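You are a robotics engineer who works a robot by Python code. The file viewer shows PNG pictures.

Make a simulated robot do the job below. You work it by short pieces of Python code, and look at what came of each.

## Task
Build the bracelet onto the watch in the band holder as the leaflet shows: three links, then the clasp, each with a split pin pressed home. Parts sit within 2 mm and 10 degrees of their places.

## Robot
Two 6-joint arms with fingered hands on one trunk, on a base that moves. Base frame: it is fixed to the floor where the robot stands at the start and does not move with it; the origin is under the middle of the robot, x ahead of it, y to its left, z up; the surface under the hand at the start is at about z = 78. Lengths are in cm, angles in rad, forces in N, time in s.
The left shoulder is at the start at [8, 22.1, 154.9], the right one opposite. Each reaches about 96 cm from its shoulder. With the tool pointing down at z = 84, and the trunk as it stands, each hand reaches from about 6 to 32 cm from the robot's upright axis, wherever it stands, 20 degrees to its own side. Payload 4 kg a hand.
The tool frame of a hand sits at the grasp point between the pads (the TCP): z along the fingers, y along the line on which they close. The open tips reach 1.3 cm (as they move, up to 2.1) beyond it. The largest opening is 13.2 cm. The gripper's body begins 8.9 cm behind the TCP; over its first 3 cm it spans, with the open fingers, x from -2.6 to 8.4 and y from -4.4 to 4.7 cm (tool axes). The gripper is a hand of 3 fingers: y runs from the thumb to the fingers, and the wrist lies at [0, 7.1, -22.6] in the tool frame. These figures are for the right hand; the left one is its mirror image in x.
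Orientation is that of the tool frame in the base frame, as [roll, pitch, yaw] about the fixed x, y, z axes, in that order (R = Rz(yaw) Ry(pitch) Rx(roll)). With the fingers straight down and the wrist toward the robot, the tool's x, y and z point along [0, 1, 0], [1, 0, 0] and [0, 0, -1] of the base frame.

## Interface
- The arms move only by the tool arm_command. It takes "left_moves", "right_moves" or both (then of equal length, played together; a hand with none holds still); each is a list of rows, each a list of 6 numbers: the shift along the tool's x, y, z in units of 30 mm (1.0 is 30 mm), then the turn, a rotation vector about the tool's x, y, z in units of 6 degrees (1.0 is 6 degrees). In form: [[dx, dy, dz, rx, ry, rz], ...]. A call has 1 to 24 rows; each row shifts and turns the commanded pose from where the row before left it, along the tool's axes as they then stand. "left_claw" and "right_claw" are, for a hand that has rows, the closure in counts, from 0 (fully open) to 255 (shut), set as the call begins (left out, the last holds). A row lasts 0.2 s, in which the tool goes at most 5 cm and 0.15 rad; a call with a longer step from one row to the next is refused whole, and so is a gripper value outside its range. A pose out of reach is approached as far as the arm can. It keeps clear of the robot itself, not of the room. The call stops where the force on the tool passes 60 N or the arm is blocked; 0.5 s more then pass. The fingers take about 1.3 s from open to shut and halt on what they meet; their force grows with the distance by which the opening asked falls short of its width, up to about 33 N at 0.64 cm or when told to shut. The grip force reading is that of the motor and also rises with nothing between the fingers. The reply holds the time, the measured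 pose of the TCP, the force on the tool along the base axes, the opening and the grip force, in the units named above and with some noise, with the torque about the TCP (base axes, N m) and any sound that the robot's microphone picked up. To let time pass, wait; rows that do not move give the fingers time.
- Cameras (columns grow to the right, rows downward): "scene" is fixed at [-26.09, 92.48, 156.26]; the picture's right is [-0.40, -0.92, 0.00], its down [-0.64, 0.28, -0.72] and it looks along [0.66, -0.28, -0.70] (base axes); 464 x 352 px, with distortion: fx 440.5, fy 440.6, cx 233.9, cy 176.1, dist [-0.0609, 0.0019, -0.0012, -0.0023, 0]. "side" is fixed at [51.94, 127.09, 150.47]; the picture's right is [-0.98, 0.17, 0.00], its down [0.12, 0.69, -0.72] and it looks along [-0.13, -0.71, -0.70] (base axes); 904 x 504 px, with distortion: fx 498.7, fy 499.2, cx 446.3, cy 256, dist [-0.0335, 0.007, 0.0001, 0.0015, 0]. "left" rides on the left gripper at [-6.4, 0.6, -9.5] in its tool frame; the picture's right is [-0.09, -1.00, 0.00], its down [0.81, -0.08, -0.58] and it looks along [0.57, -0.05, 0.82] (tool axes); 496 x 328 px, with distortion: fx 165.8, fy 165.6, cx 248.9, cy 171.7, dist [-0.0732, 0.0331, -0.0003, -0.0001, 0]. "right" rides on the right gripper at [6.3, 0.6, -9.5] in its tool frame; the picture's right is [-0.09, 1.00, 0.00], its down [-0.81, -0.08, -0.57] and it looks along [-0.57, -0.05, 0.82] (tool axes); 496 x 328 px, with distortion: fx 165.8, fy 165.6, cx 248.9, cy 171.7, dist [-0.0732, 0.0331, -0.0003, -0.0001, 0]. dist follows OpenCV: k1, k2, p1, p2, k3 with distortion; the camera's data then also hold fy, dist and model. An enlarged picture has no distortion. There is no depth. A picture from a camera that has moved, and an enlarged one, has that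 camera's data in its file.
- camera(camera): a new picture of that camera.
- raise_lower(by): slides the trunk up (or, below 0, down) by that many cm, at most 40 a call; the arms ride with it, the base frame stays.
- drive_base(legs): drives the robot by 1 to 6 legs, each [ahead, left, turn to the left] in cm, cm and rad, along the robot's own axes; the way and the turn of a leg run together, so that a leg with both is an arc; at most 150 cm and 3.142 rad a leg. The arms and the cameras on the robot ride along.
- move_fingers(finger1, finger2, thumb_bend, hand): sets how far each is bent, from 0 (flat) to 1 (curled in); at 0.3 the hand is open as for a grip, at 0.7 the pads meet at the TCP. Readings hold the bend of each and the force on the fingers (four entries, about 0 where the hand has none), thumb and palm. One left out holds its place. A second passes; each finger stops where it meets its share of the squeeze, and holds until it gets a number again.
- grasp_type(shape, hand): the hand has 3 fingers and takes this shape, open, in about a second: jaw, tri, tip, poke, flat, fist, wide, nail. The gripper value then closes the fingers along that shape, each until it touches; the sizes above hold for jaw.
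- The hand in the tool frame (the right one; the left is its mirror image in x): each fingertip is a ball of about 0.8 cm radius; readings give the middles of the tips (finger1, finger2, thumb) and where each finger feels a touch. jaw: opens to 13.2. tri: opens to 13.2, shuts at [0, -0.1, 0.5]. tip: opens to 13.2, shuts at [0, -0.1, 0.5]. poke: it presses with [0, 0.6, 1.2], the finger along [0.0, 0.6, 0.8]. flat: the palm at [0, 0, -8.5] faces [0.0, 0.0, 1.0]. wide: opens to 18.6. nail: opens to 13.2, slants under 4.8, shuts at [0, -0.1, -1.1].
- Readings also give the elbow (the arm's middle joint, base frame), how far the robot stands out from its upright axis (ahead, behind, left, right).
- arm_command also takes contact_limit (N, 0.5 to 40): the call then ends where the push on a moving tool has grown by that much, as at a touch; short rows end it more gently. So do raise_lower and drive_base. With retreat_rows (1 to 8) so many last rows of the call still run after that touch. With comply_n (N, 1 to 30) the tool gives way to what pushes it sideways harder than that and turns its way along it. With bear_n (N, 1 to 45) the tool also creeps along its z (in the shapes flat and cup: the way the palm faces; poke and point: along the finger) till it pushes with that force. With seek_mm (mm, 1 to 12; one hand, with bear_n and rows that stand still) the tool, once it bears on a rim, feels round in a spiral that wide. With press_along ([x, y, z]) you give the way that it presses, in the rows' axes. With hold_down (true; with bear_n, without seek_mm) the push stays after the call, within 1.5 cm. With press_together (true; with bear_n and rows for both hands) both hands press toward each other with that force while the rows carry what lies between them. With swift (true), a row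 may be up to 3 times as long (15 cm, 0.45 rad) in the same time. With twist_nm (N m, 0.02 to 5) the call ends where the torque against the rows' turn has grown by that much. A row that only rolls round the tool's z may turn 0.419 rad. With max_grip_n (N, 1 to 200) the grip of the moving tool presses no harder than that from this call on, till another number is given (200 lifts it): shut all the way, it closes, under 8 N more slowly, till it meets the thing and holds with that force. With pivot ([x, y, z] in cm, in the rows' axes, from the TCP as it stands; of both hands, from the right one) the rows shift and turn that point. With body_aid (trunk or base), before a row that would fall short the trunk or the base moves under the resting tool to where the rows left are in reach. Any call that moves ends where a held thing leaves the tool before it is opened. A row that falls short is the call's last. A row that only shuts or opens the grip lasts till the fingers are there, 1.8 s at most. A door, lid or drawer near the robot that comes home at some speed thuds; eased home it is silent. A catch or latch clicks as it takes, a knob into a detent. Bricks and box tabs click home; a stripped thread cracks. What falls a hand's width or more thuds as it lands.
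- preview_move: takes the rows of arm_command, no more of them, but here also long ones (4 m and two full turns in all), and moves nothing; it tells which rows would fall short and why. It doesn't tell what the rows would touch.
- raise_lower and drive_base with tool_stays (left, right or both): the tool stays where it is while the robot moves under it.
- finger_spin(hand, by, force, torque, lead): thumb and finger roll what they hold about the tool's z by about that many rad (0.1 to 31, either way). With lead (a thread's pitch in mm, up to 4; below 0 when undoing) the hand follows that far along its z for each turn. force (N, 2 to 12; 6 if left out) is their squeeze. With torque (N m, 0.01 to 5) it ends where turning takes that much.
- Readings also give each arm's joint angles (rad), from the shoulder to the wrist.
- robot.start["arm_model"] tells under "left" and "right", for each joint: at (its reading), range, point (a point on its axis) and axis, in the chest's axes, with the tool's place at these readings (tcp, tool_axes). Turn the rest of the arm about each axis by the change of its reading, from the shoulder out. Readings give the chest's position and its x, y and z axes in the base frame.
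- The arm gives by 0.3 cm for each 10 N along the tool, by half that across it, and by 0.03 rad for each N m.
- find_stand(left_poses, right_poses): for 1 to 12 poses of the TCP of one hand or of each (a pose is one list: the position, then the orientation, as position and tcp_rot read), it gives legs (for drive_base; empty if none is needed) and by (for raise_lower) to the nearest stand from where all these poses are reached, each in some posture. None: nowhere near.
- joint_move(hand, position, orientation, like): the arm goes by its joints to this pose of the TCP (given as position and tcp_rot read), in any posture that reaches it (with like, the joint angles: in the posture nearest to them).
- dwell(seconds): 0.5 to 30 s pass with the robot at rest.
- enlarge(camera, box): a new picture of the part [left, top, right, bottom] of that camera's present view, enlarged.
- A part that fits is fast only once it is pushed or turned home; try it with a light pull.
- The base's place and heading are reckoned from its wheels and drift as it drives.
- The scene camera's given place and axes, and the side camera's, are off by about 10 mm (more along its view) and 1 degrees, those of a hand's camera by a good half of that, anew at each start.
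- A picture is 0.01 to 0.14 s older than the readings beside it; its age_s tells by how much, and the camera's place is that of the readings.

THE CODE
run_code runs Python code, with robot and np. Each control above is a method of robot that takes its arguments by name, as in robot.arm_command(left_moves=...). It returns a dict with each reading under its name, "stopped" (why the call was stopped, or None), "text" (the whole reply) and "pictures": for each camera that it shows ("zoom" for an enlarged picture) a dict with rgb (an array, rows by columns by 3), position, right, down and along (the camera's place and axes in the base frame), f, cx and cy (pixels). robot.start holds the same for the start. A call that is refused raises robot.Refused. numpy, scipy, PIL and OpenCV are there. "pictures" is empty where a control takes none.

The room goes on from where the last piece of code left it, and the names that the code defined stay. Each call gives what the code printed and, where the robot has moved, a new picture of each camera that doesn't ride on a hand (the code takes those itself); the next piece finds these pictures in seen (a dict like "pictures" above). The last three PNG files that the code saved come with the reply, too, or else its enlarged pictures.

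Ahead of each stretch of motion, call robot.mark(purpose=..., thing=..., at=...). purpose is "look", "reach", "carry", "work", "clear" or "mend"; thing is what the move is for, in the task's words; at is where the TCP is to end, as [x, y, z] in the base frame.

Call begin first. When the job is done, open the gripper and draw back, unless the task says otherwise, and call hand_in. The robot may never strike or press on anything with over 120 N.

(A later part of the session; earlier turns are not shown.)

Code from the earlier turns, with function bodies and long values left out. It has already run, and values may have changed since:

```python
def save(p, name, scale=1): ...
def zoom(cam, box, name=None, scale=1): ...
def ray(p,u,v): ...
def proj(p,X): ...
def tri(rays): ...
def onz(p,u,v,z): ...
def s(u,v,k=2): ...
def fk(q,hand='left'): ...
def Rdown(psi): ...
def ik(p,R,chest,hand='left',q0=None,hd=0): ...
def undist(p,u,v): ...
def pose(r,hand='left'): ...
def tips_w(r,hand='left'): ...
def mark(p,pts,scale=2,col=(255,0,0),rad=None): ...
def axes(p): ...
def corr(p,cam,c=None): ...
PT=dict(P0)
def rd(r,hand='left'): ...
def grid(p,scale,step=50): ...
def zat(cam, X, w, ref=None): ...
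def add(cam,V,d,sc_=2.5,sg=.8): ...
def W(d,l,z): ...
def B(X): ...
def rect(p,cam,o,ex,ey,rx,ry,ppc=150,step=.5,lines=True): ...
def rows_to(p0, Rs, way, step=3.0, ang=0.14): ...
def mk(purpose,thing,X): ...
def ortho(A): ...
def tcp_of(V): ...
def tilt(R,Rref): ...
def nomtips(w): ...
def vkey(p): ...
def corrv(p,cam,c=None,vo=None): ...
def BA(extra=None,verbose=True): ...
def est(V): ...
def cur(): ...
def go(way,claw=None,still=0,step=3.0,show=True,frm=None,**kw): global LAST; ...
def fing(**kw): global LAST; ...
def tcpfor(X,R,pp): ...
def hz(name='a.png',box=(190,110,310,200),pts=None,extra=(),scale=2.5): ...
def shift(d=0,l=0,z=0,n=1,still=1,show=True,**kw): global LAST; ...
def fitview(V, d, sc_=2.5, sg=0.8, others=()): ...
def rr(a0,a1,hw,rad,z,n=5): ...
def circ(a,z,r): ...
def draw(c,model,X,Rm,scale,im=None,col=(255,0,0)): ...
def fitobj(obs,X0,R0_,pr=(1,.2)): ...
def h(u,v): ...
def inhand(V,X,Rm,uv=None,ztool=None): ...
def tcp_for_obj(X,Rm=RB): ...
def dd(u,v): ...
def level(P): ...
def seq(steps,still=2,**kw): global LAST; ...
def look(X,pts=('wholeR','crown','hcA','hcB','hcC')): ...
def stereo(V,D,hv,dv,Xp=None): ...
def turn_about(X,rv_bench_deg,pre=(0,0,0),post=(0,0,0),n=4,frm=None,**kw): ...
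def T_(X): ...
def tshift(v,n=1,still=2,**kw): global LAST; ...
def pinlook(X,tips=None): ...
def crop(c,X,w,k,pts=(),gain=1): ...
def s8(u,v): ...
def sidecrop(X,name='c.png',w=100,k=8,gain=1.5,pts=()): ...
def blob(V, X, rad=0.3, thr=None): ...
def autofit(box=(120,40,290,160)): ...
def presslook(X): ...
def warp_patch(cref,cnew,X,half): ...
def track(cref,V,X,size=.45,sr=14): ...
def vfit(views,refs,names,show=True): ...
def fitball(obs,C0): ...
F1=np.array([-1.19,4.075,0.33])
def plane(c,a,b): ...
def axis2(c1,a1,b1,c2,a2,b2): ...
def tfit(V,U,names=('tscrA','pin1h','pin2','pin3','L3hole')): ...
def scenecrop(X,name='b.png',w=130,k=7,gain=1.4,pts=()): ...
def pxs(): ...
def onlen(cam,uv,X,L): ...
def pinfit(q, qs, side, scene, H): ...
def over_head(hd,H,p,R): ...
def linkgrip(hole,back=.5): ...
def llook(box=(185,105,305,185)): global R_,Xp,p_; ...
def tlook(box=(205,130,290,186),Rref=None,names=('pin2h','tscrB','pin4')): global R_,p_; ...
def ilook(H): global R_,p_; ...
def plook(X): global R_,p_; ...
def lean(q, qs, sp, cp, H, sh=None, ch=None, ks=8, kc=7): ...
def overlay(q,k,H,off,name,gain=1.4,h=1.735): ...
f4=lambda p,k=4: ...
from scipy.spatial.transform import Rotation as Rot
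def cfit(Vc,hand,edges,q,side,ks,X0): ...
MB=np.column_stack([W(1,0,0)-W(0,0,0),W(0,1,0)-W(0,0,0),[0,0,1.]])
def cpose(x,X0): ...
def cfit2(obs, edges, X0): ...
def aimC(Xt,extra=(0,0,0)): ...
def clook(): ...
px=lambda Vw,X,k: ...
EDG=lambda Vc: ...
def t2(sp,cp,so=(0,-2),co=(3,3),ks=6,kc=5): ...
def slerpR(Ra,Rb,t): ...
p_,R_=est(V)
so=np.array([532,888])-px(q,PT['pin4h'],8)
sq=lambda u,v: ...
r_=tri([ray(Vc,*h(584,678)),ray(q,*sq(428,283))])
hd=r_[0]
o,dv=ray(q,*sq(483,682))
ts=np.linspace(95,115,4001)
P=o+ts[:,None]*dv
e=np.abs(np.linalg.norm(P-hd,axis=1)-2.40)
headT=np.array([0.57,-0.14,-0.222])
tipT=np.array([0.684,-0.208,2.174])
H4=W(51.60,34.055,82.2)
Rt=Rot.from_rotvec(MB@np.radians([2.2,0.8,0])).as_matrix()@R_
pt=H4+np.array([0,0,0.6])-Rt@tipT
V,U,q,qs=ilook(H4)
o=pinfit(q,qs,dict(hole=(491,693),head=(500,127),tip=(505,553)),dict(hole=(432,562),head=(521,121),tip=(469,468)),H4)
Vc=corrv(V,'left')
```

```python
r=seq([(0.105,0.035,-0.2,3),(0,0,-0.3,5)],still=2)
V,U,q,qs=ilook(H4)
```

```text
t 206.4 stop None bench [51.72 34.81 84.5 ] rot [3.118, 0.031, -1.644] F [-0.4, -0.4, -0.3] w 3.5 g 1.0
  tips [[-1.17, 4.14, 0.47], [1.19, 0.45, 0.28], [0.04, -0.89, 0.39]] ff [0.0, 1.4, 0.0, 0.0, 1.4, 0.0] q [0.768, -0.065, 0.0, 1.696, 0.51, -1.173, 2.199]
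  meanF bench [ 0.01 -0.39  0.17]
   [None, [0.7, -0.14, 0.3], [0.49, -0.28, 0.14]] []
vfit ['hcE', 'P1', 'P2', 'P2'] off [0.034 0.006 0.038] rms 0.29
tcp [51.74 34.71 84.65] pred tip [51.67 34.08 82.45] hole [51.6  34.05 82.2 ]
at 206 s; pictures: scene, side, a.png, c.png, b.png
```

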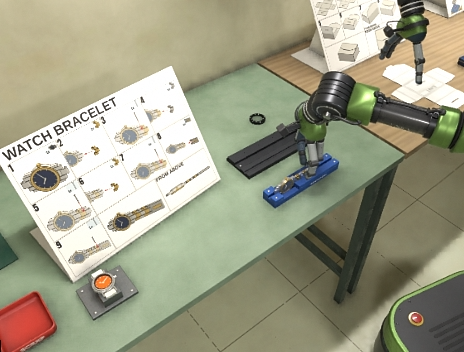

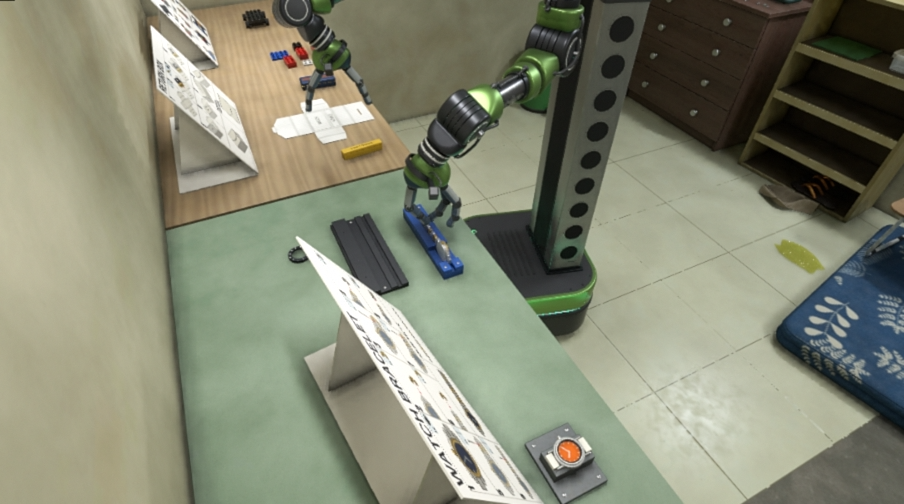

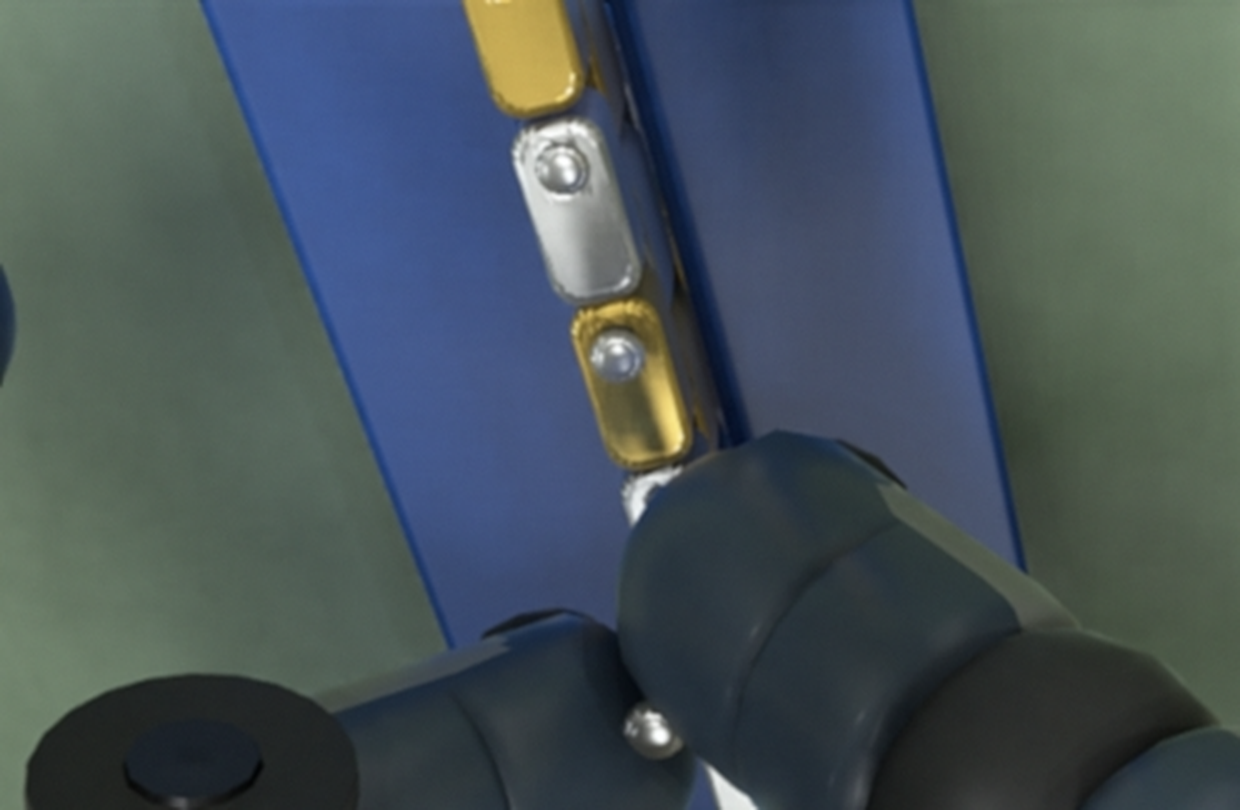

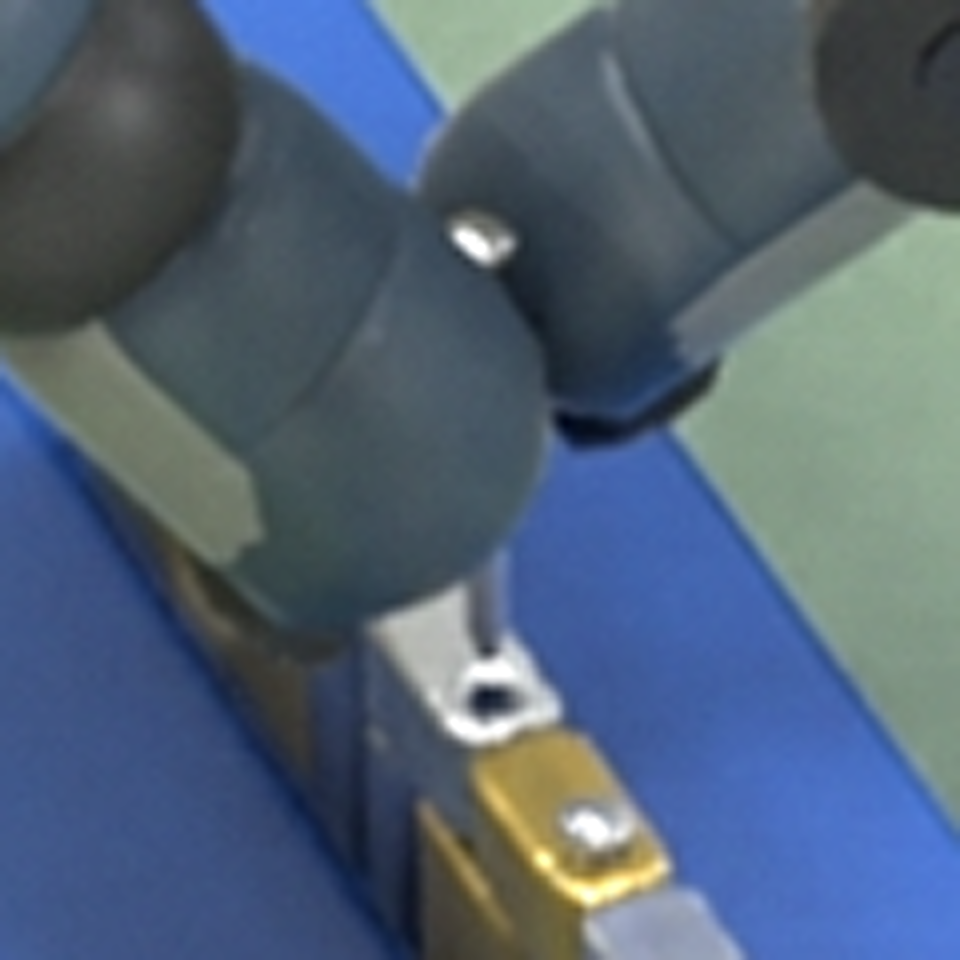

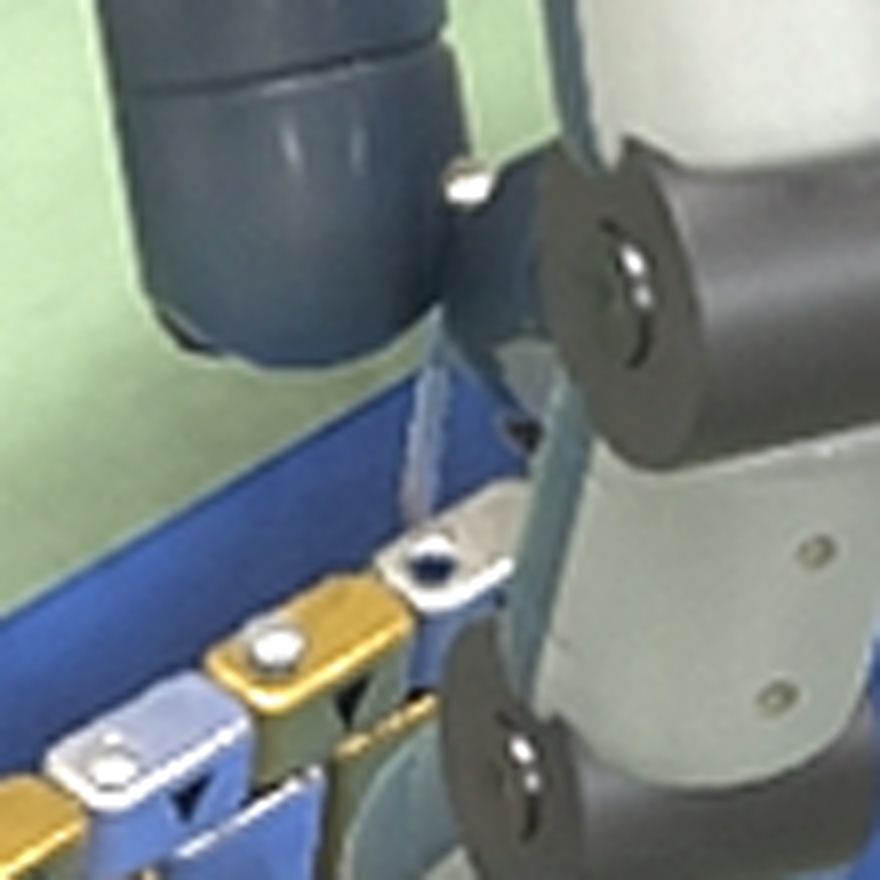

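```python
o=pinfit(q,qs,dict(hole=(491,693),head=(482,237),tip=(487,660)),dict(hole=(432,562),head=(467,184),tip=(415,529)),H4)
```

```text
head [0.048 0.104 2.674] 0.008 tool [ 0.542 -0.098 -0.242]
tip [0.054 0.101 0.271] 0.014 tool [ 0.619 -0.164  2.159]
len 2.4 axis [-0.003  0.001  1.   ]
offs [-2.  3.] [-3.  2.]
at 206 s; pictures: none, as the robot has not moved
```

```python
r=seq([(-0.05,-0.11,-0.09,3)],still=2)
V,U,q,qs=ilook(H4)
```

```text
t 207.5 stop None bench [51.71 34.43 84.49] rot [3.118, 0.031, -1.644] F [-0.6, 0.1, 0.5] w 3.5 g 1.1
  tips [[-1.17, 4.14, 0.47], [1.19, 0.45, 0.28], [0.04, -0.89, 0.39]] ff [0.0, 1.4, 0.1, 0.1, 1.5, 0.0] q [0.766, -0.066, 0.0, 1.695, 0.508, -1.169, 2.201]
  meanF bench [ 0.42 -0.31  0.2 ]
   [None, [0.7, -0.13, 0.3], [0.53, -0.19, 0.16]] []
vfit ['hcE', 'P1', 'P2', 'P2'] off [-0.033 -0.06   0.113] rms 0.24
tcp [51.74 34.6  84.55] pred tip [51.67 33.97 82.36] hole [51.6  34.05 82.2 ]
at 208 s; pictures: scene, side, a.png, c.png, b.png
```

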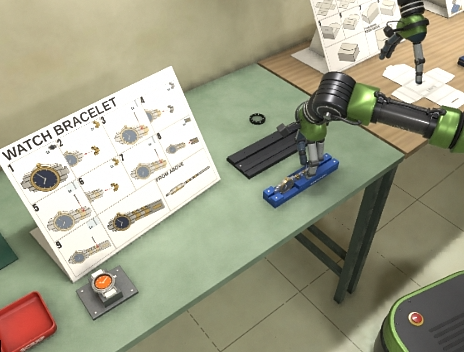

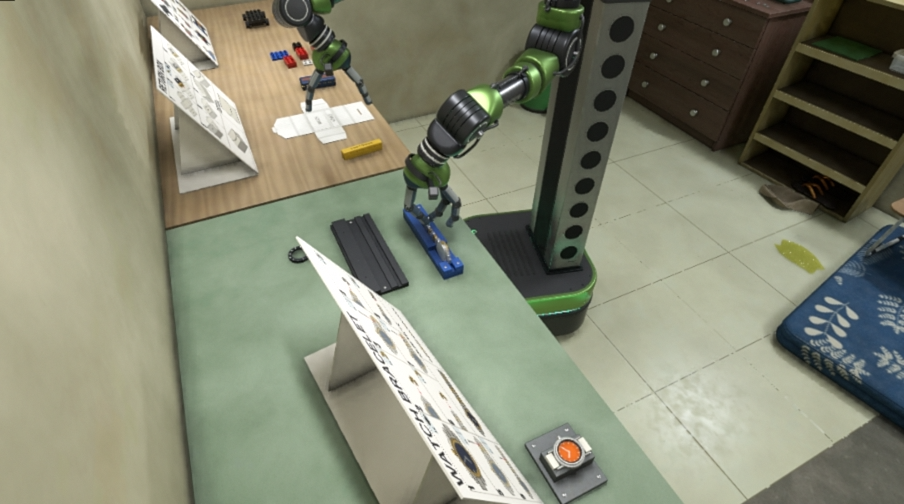

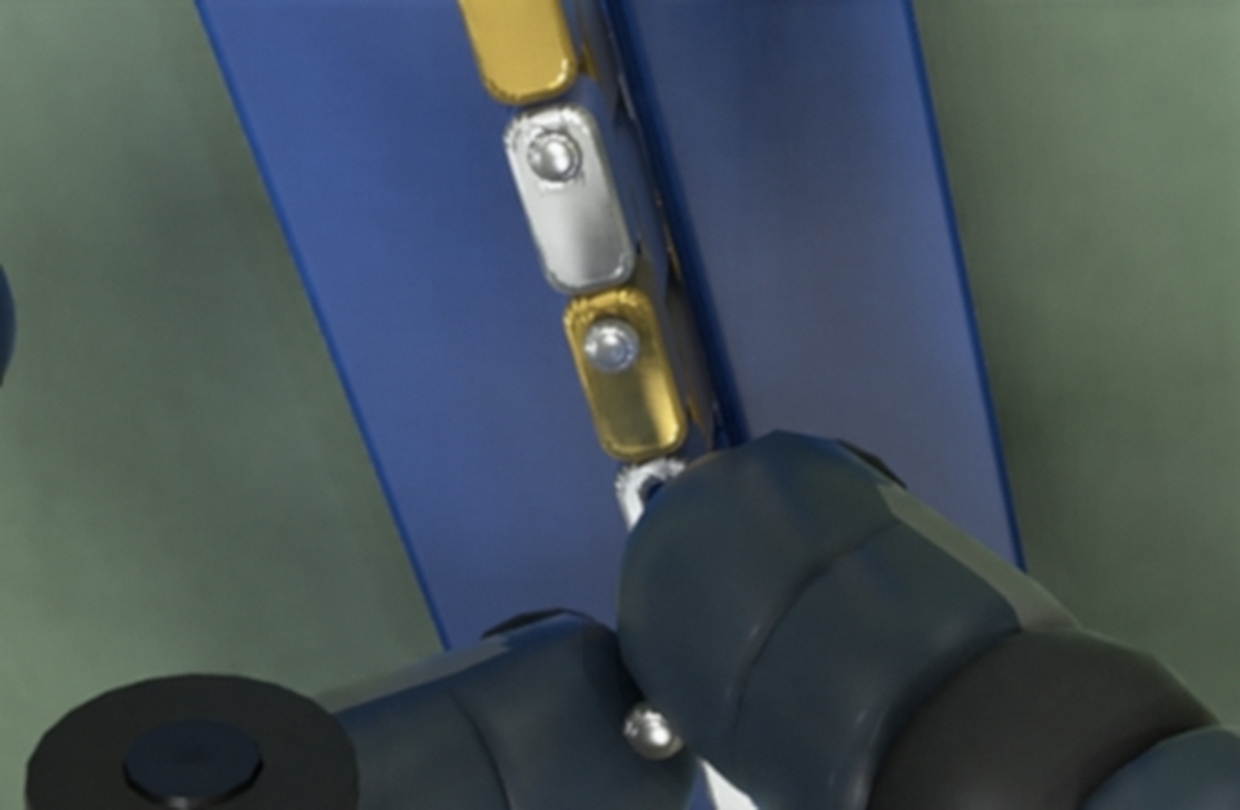

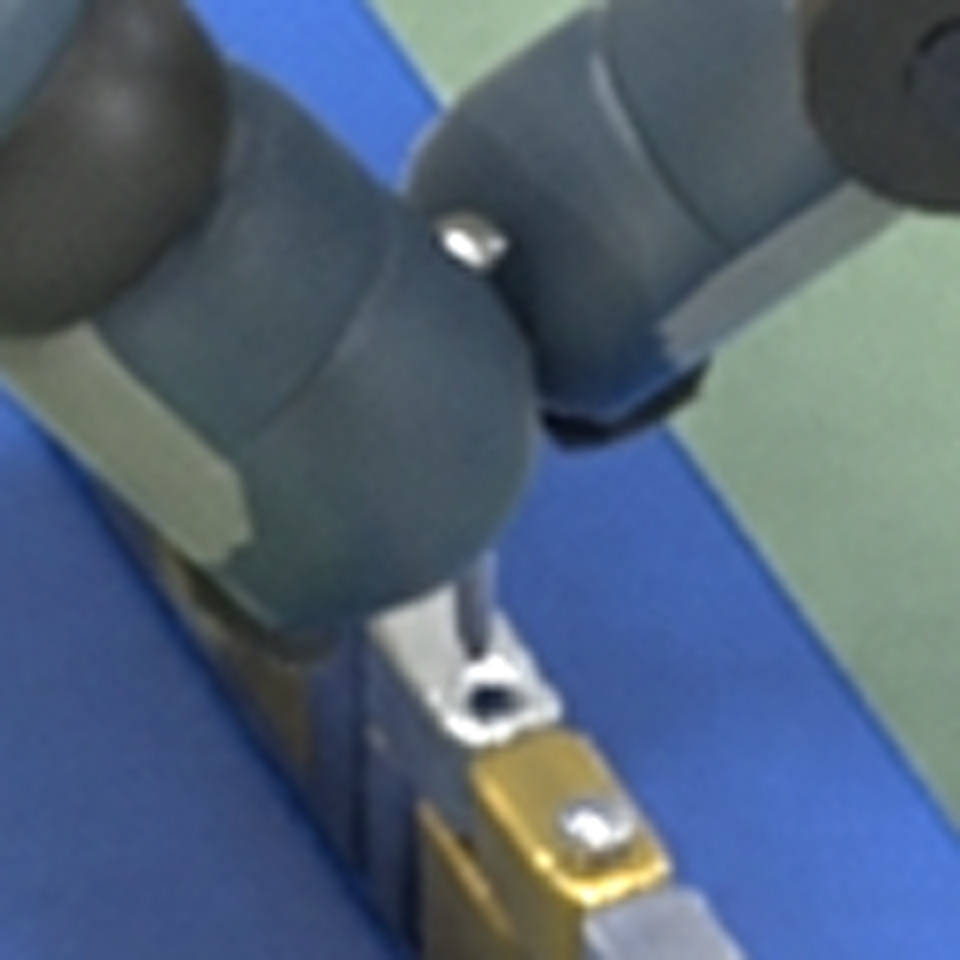

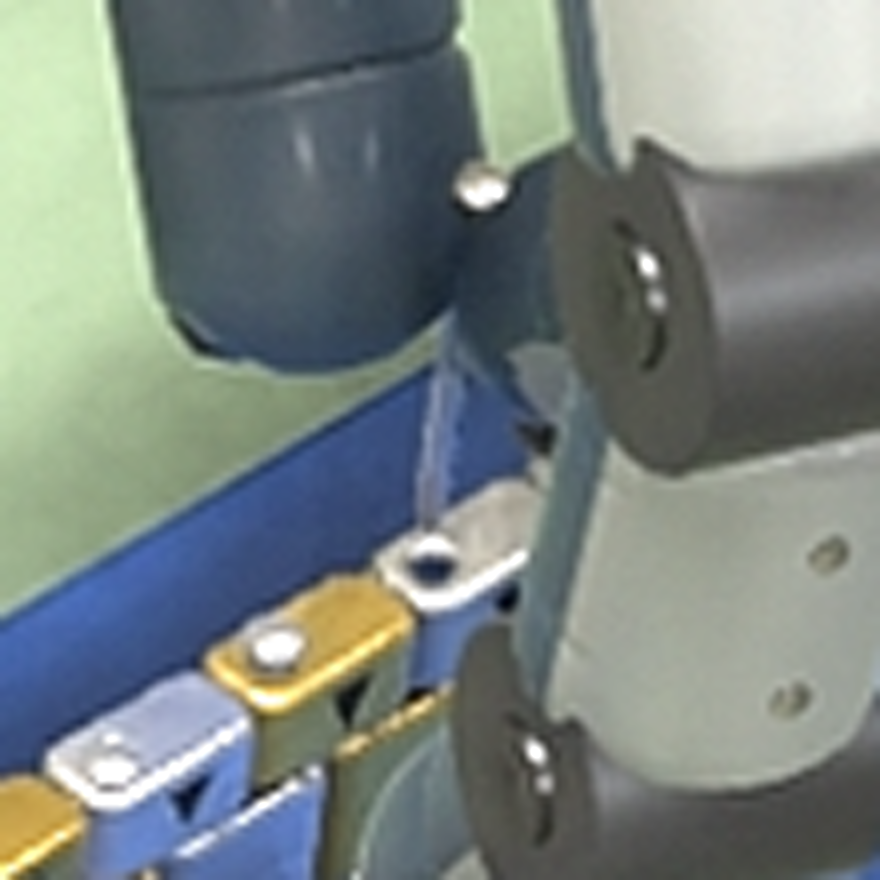

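```python
o=pinfit(q,qs,dict(hole=(491,693),head=(472,240),tip=(477,663)),dict(hole=(432,562),head=(481,188),tip=(429,533)),H4)
```

```text
head [ 0.048 -0.009  2.578] 0.005 tool [ 0.545 -0.101 -0.242]
tip [ 0.055 -0.014  0.17 ] 0.01 tool [ 0.62  -0.165  2.164]
len 2.41 axis [-0.003  0.002  1.   ]
offs [-2.  3.] [-3.  2.]
at 208 s; pictures: none, as the robot has not moved
```

```python
r=seq([(-0.055,0,-0.08,2),(0,0,-0.35,7)],still=2,contact_limit=1.5)
V,U,q,qs=ilook(H4)
```

```text
t 209.9 stop None bench [51.56 34.56 84.  ] rot [3.118, 0.031, -1.644] F [0.0, -1.0, -0.1] w 3.5 g 1.7
  tips [[-1.17, 4.14, 0.47], [1.19, 0.45, 0.28], [0.04, -0.89, 0.39]] ff [0.0, 1.5, 0.0, 0.0, 1.4, 0.0] q [0.764, -0.068, 0.0, 1.682, 0.511, -1.157, 2.194]
  meanF bench [0.26 0.04 0.11]
   [None, [0.74, -0.06, 0.18], [0.52, -0.26, 0.3]] []
vfit ['hcE', 'P1', 'P2', 'P2'] off [-0.023 -0.005  0.033] rms 0.25
tcp [51.66 34.53 84.09] pred tip [51.6  33.9  81.89] hole [51.6  34.05 82.2 ]
at 210 s; pictures: scene, side, a.png, c.png, b.png
```

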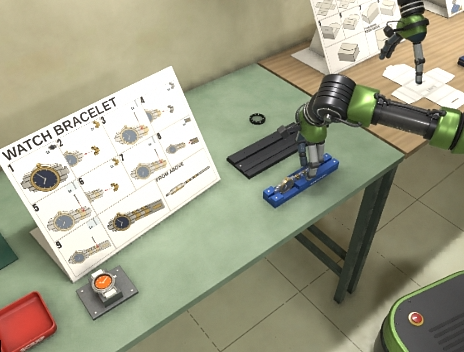

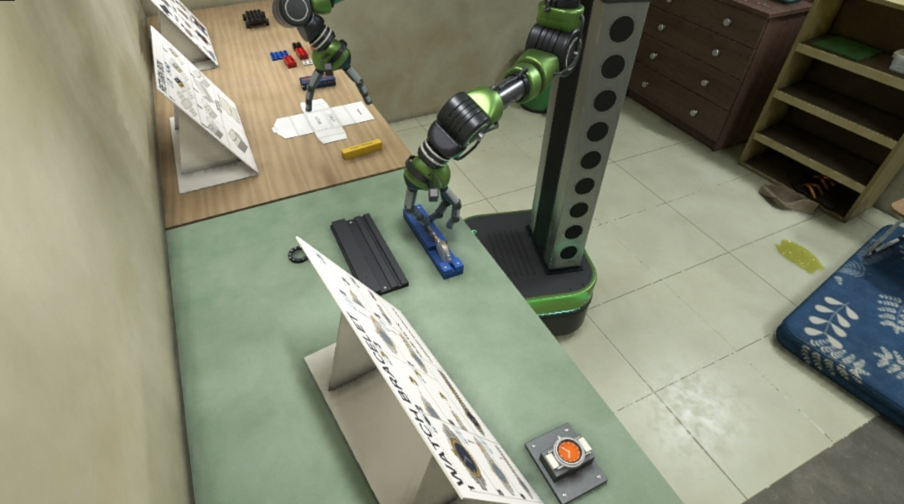

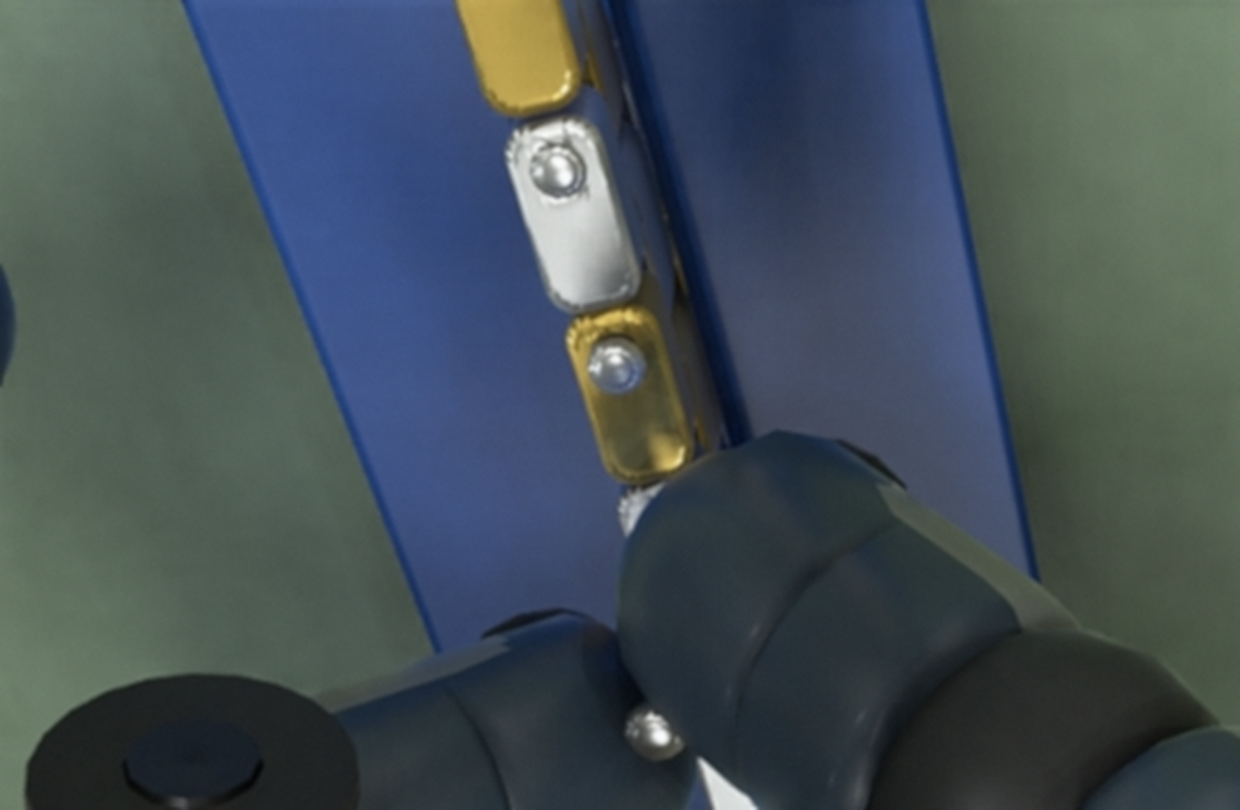

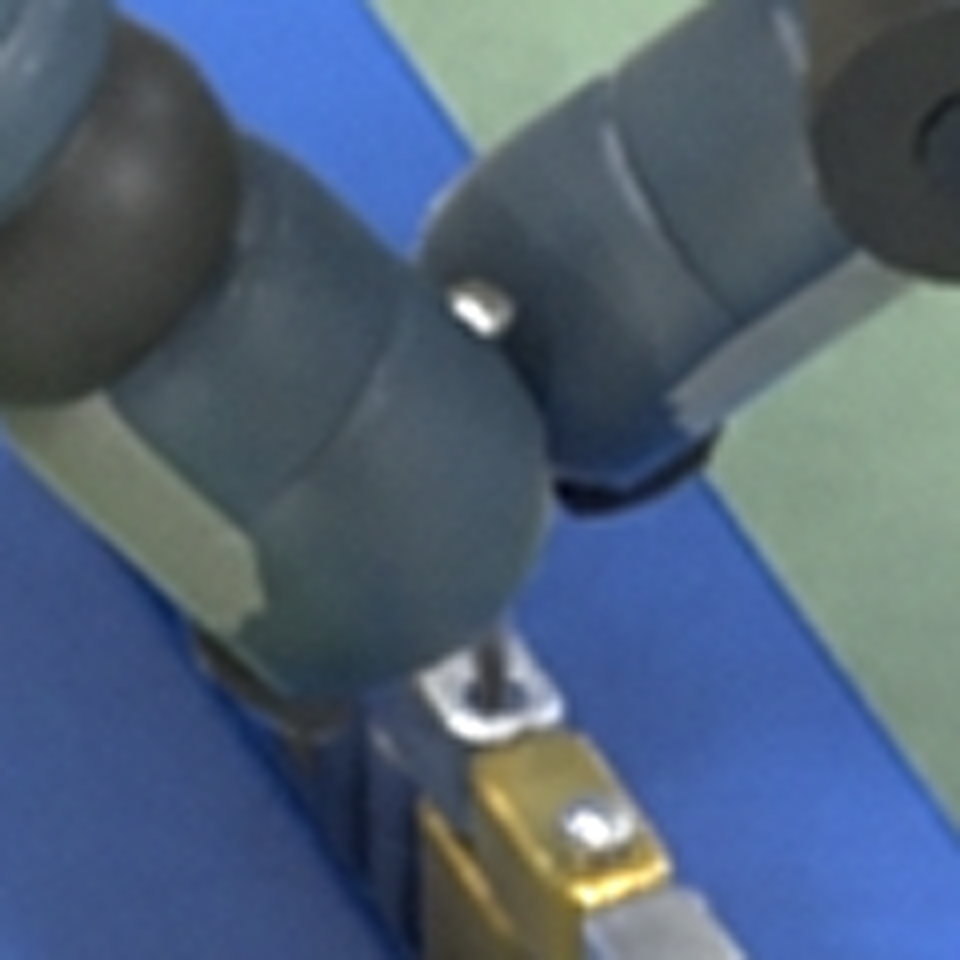

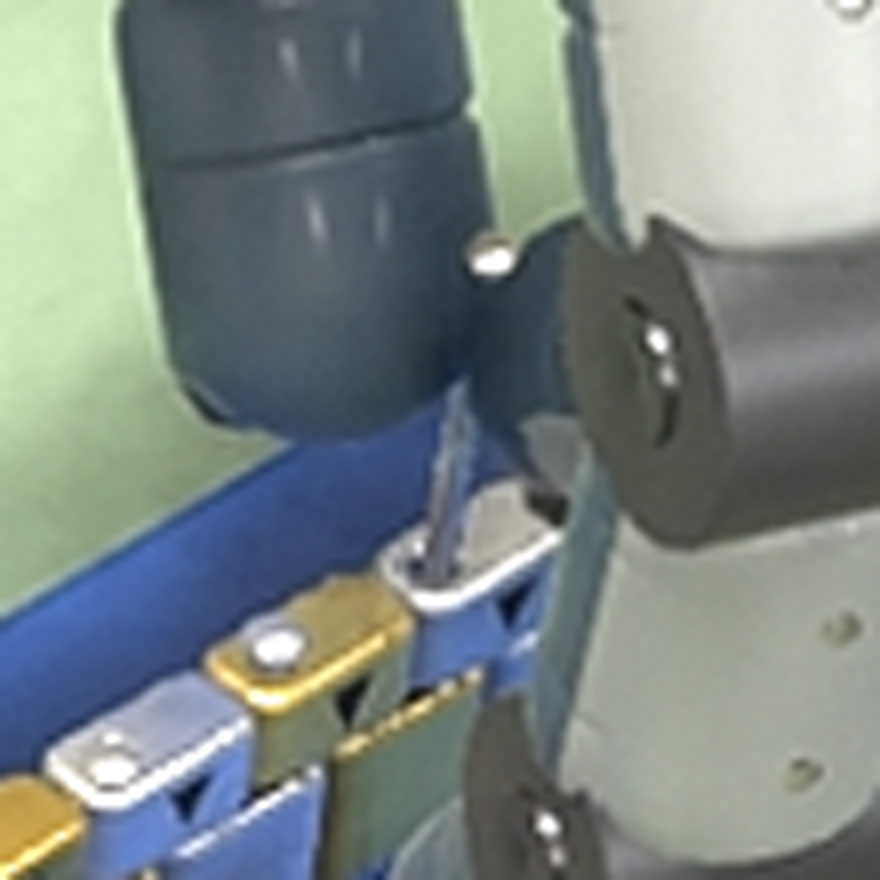

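```python
o=pinfit(q,qs,dict(hole=(491,693),head=(482,306),tip=(491,693)),dict(hole=(432,562),head=(491,257),tip=(439,566)),H4)
print('nails', B(p_+R_@np.array([0,-1.2,1.36])).round(2), B(p_+R_@np.array([1.2,0.6,1.2])).round(2))
```

```text
head [-0.027 -0.079  2.123] 0.011 tool [ 0.542 -0.102 -0.253]
tip [-0.018 -0.04  -0.038] 0.001 tool [ 0.572 -0.146  1.907]
len 2.16 axis [-0.005 -0.018  1.   ]
offs [-2.  3.] [-3.  2.]
nails [52.77 34.18 82.7 ] [50.67 33.65 82.87]
at 210 s; pictures: none, as the robot has not moved
```

```python
r=seq([(0.025,0.02,-0.1,2),(0,0,-0.33,7)],still=3,contact_limit=2)
V,U,q,qs=ilook(H4)
```

```text
t 212.5 stop None bench [51.73 34.64 83.59] rot [3.118, 0.031, -1.644] F [0.2, -0.5, 0.8] w 3.48 g 1.1
  tips [[-1.17, 4.14, 0.47], [1.19, 0.45, 0.28], [0.01, -0.71, 0.35]] ff [0.0, 1.5, 0.0, 0.0, 1.6, 0.0] q [0.768, -0.066, 0.0, 1.667, 0.515, -1.145, 2.183]
  meanF bench [0.13 0.09 0.76]
   [None, [0.74, -0.13, 0.35], [0.59, -0.18, 0.41]] []
vfit ['hcE', 'P1', 'P2', 'P2'] off [ 0.064 -0.046  0.073] rms 0.24
tcp [51.64 34.63 83.6 ] pred tip [51.58 34.   81.4 ] hole [51.6  34.05 82.2 ]
at 213 s; pictures: scene, side, a.png, c.png, b.png
```

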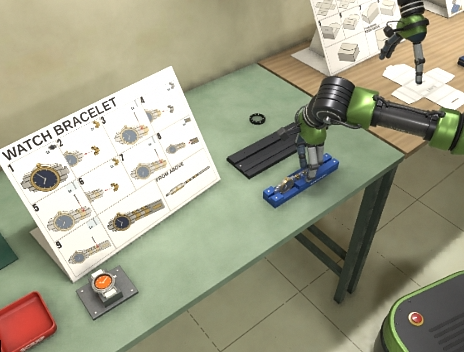

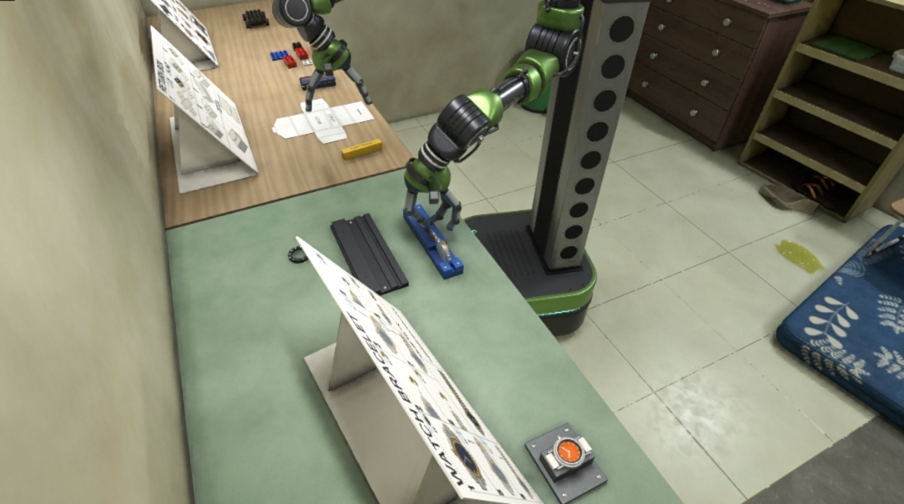

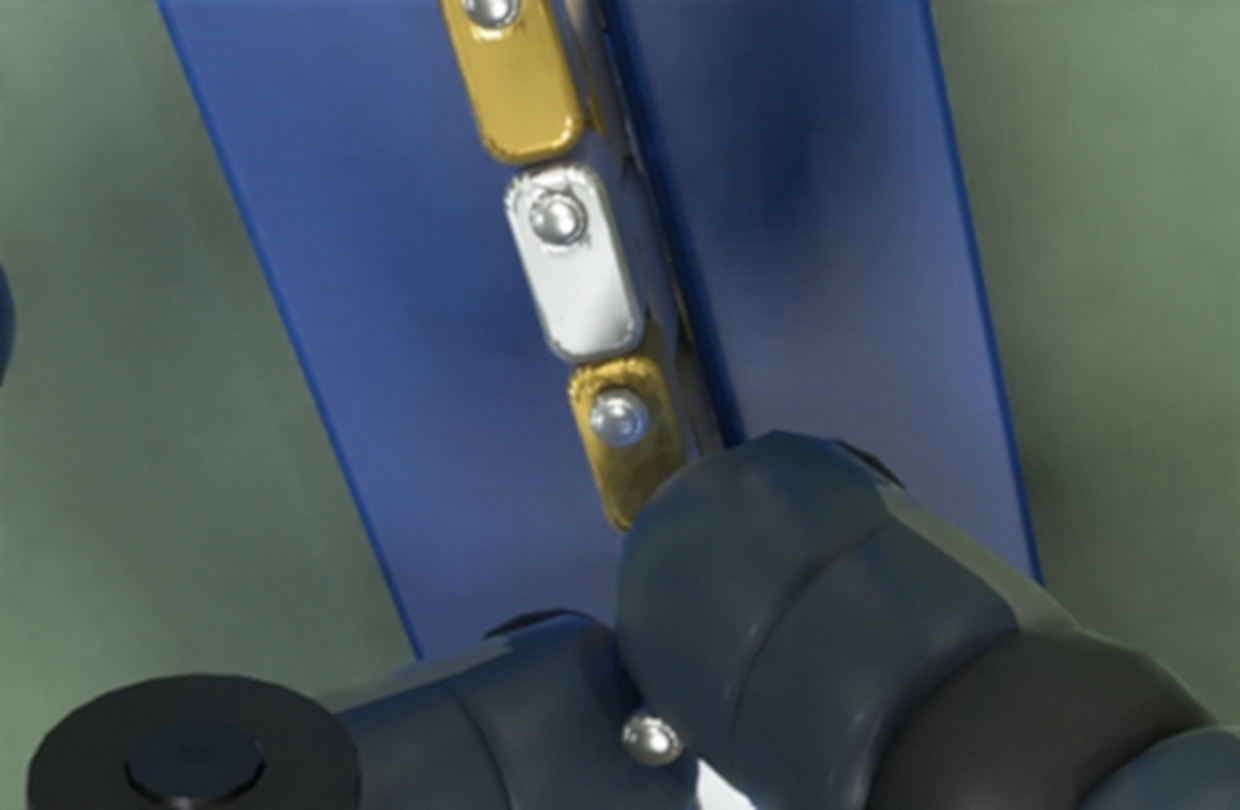

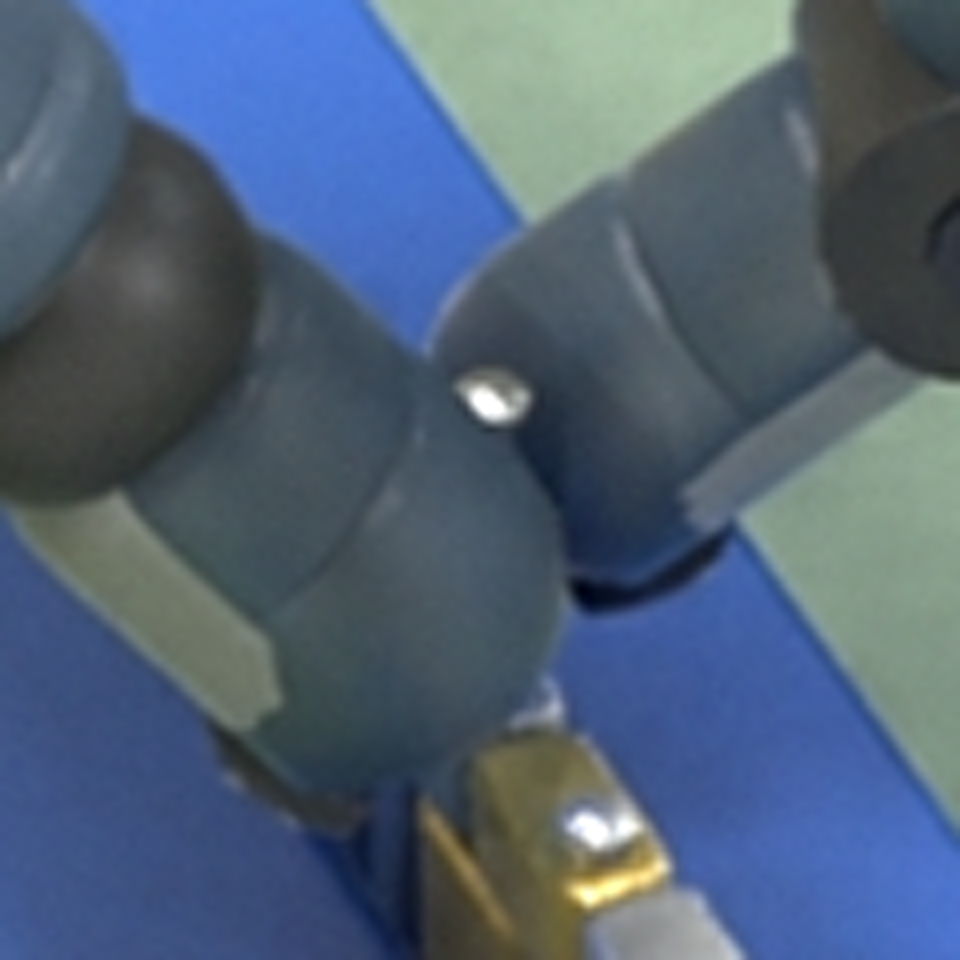

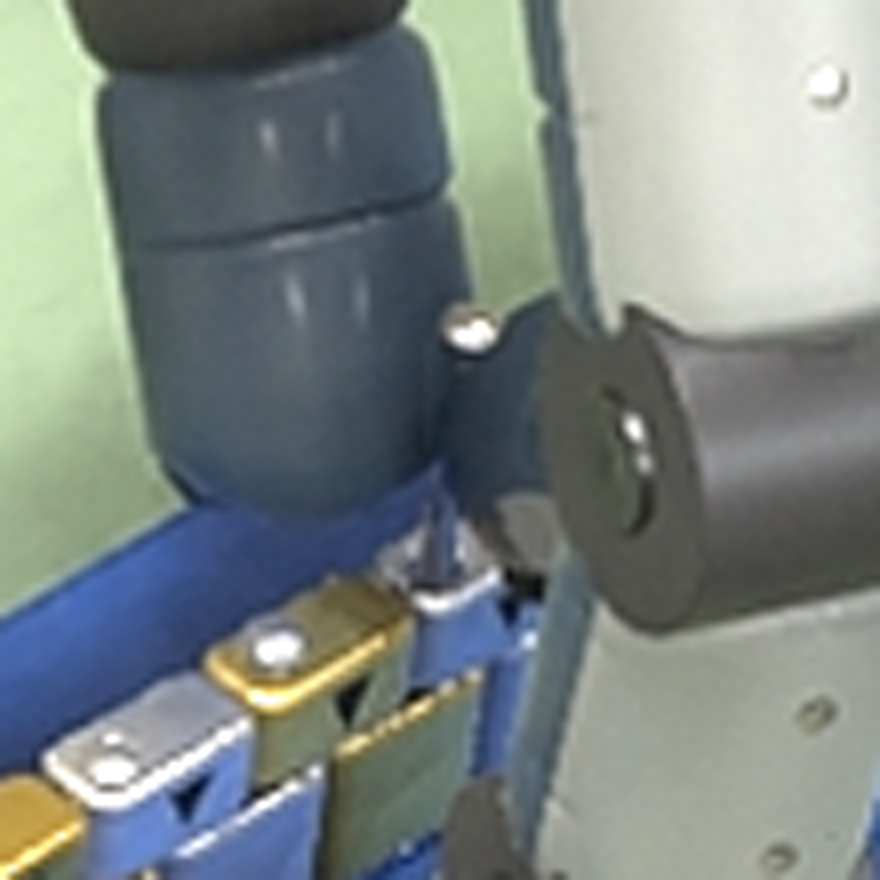

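```python
o=pinfit(q,qs,dict(hole=(491,693),head=(494,397),tip=(491,693)),dict(hole=(432,562),head=(470,329),tip=(435,566)),H4)
Cb=H4+np.array([0,0,1.72+1.08])
for psi in (176,170):
    Rp=Rdown(psi); pt=Cb-Rp@F1; print(psi,B(pt).round(2),'f2',B(pt+Rp@np.array([1.22,1.1,.55])).round(2),'f2 nail',B(pt+Rp@np.array([1.65,1.7,1.15])).round(2))
```

```text
head [-0.036  0.013  1.68 ] 0.008 tool [ 0.546 -0.117 -0.297]
tip [-0.011 -0.019 -0.025] 0.006 tool [ 0.62  -0.191  1.405]
len 1.71 axis [-0.015  0.019  1.   ]
offs [-2.  3.] [-3.  2.]
176 [55.04 31.57 85.33] f2 [53.6  30.79 84.78] f2 nail [52.89 30.58 84.18]
170 [54.76 31.22 85.33] f2 [53.24 30.6  84.78] f2 nail [52.52 30.47 84.18]
at 213 s; pictures: none, as the robot has not moved
```

```python
mk('clear','split pin 4',cur()[0]+np.array([0,0,2.05]))
r=fing(finger2=0.686,thumb_bend=0.672)
V,U,q,qs=ilook(H4)
```

```text
t 213.4 stop None bench [51.73 34.64 83.58] rot [3.118, 0.031, -1.644] F [1.1, -0.3, -0.1] w 4.14 g 0.0
  tips [[-1.17, 4.14, 0.47], [1.17, 1.03, 0.64], [-0.03, -1.41, 0.41]] ff [0.1, 0.0, 0.1, 0.0, 0.1, 0.0] q [0.768, -0.066, 0.0, 1.667, 0.515, -1.145, 2.183]
  bend [0.5, 0.68, 0.67] []
vfit ['hcE', 'P1', 'P2', 'P2'] off [ 0.065 -0.047  0.072] rms 0.24
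tcp [51.64 34.63 83.59] pred tip [51.58 34.   81.39] hole [51.6  34.05 82.2 ]
at 213 s; pictures: scene, side, a.png, c.png, b.png
```

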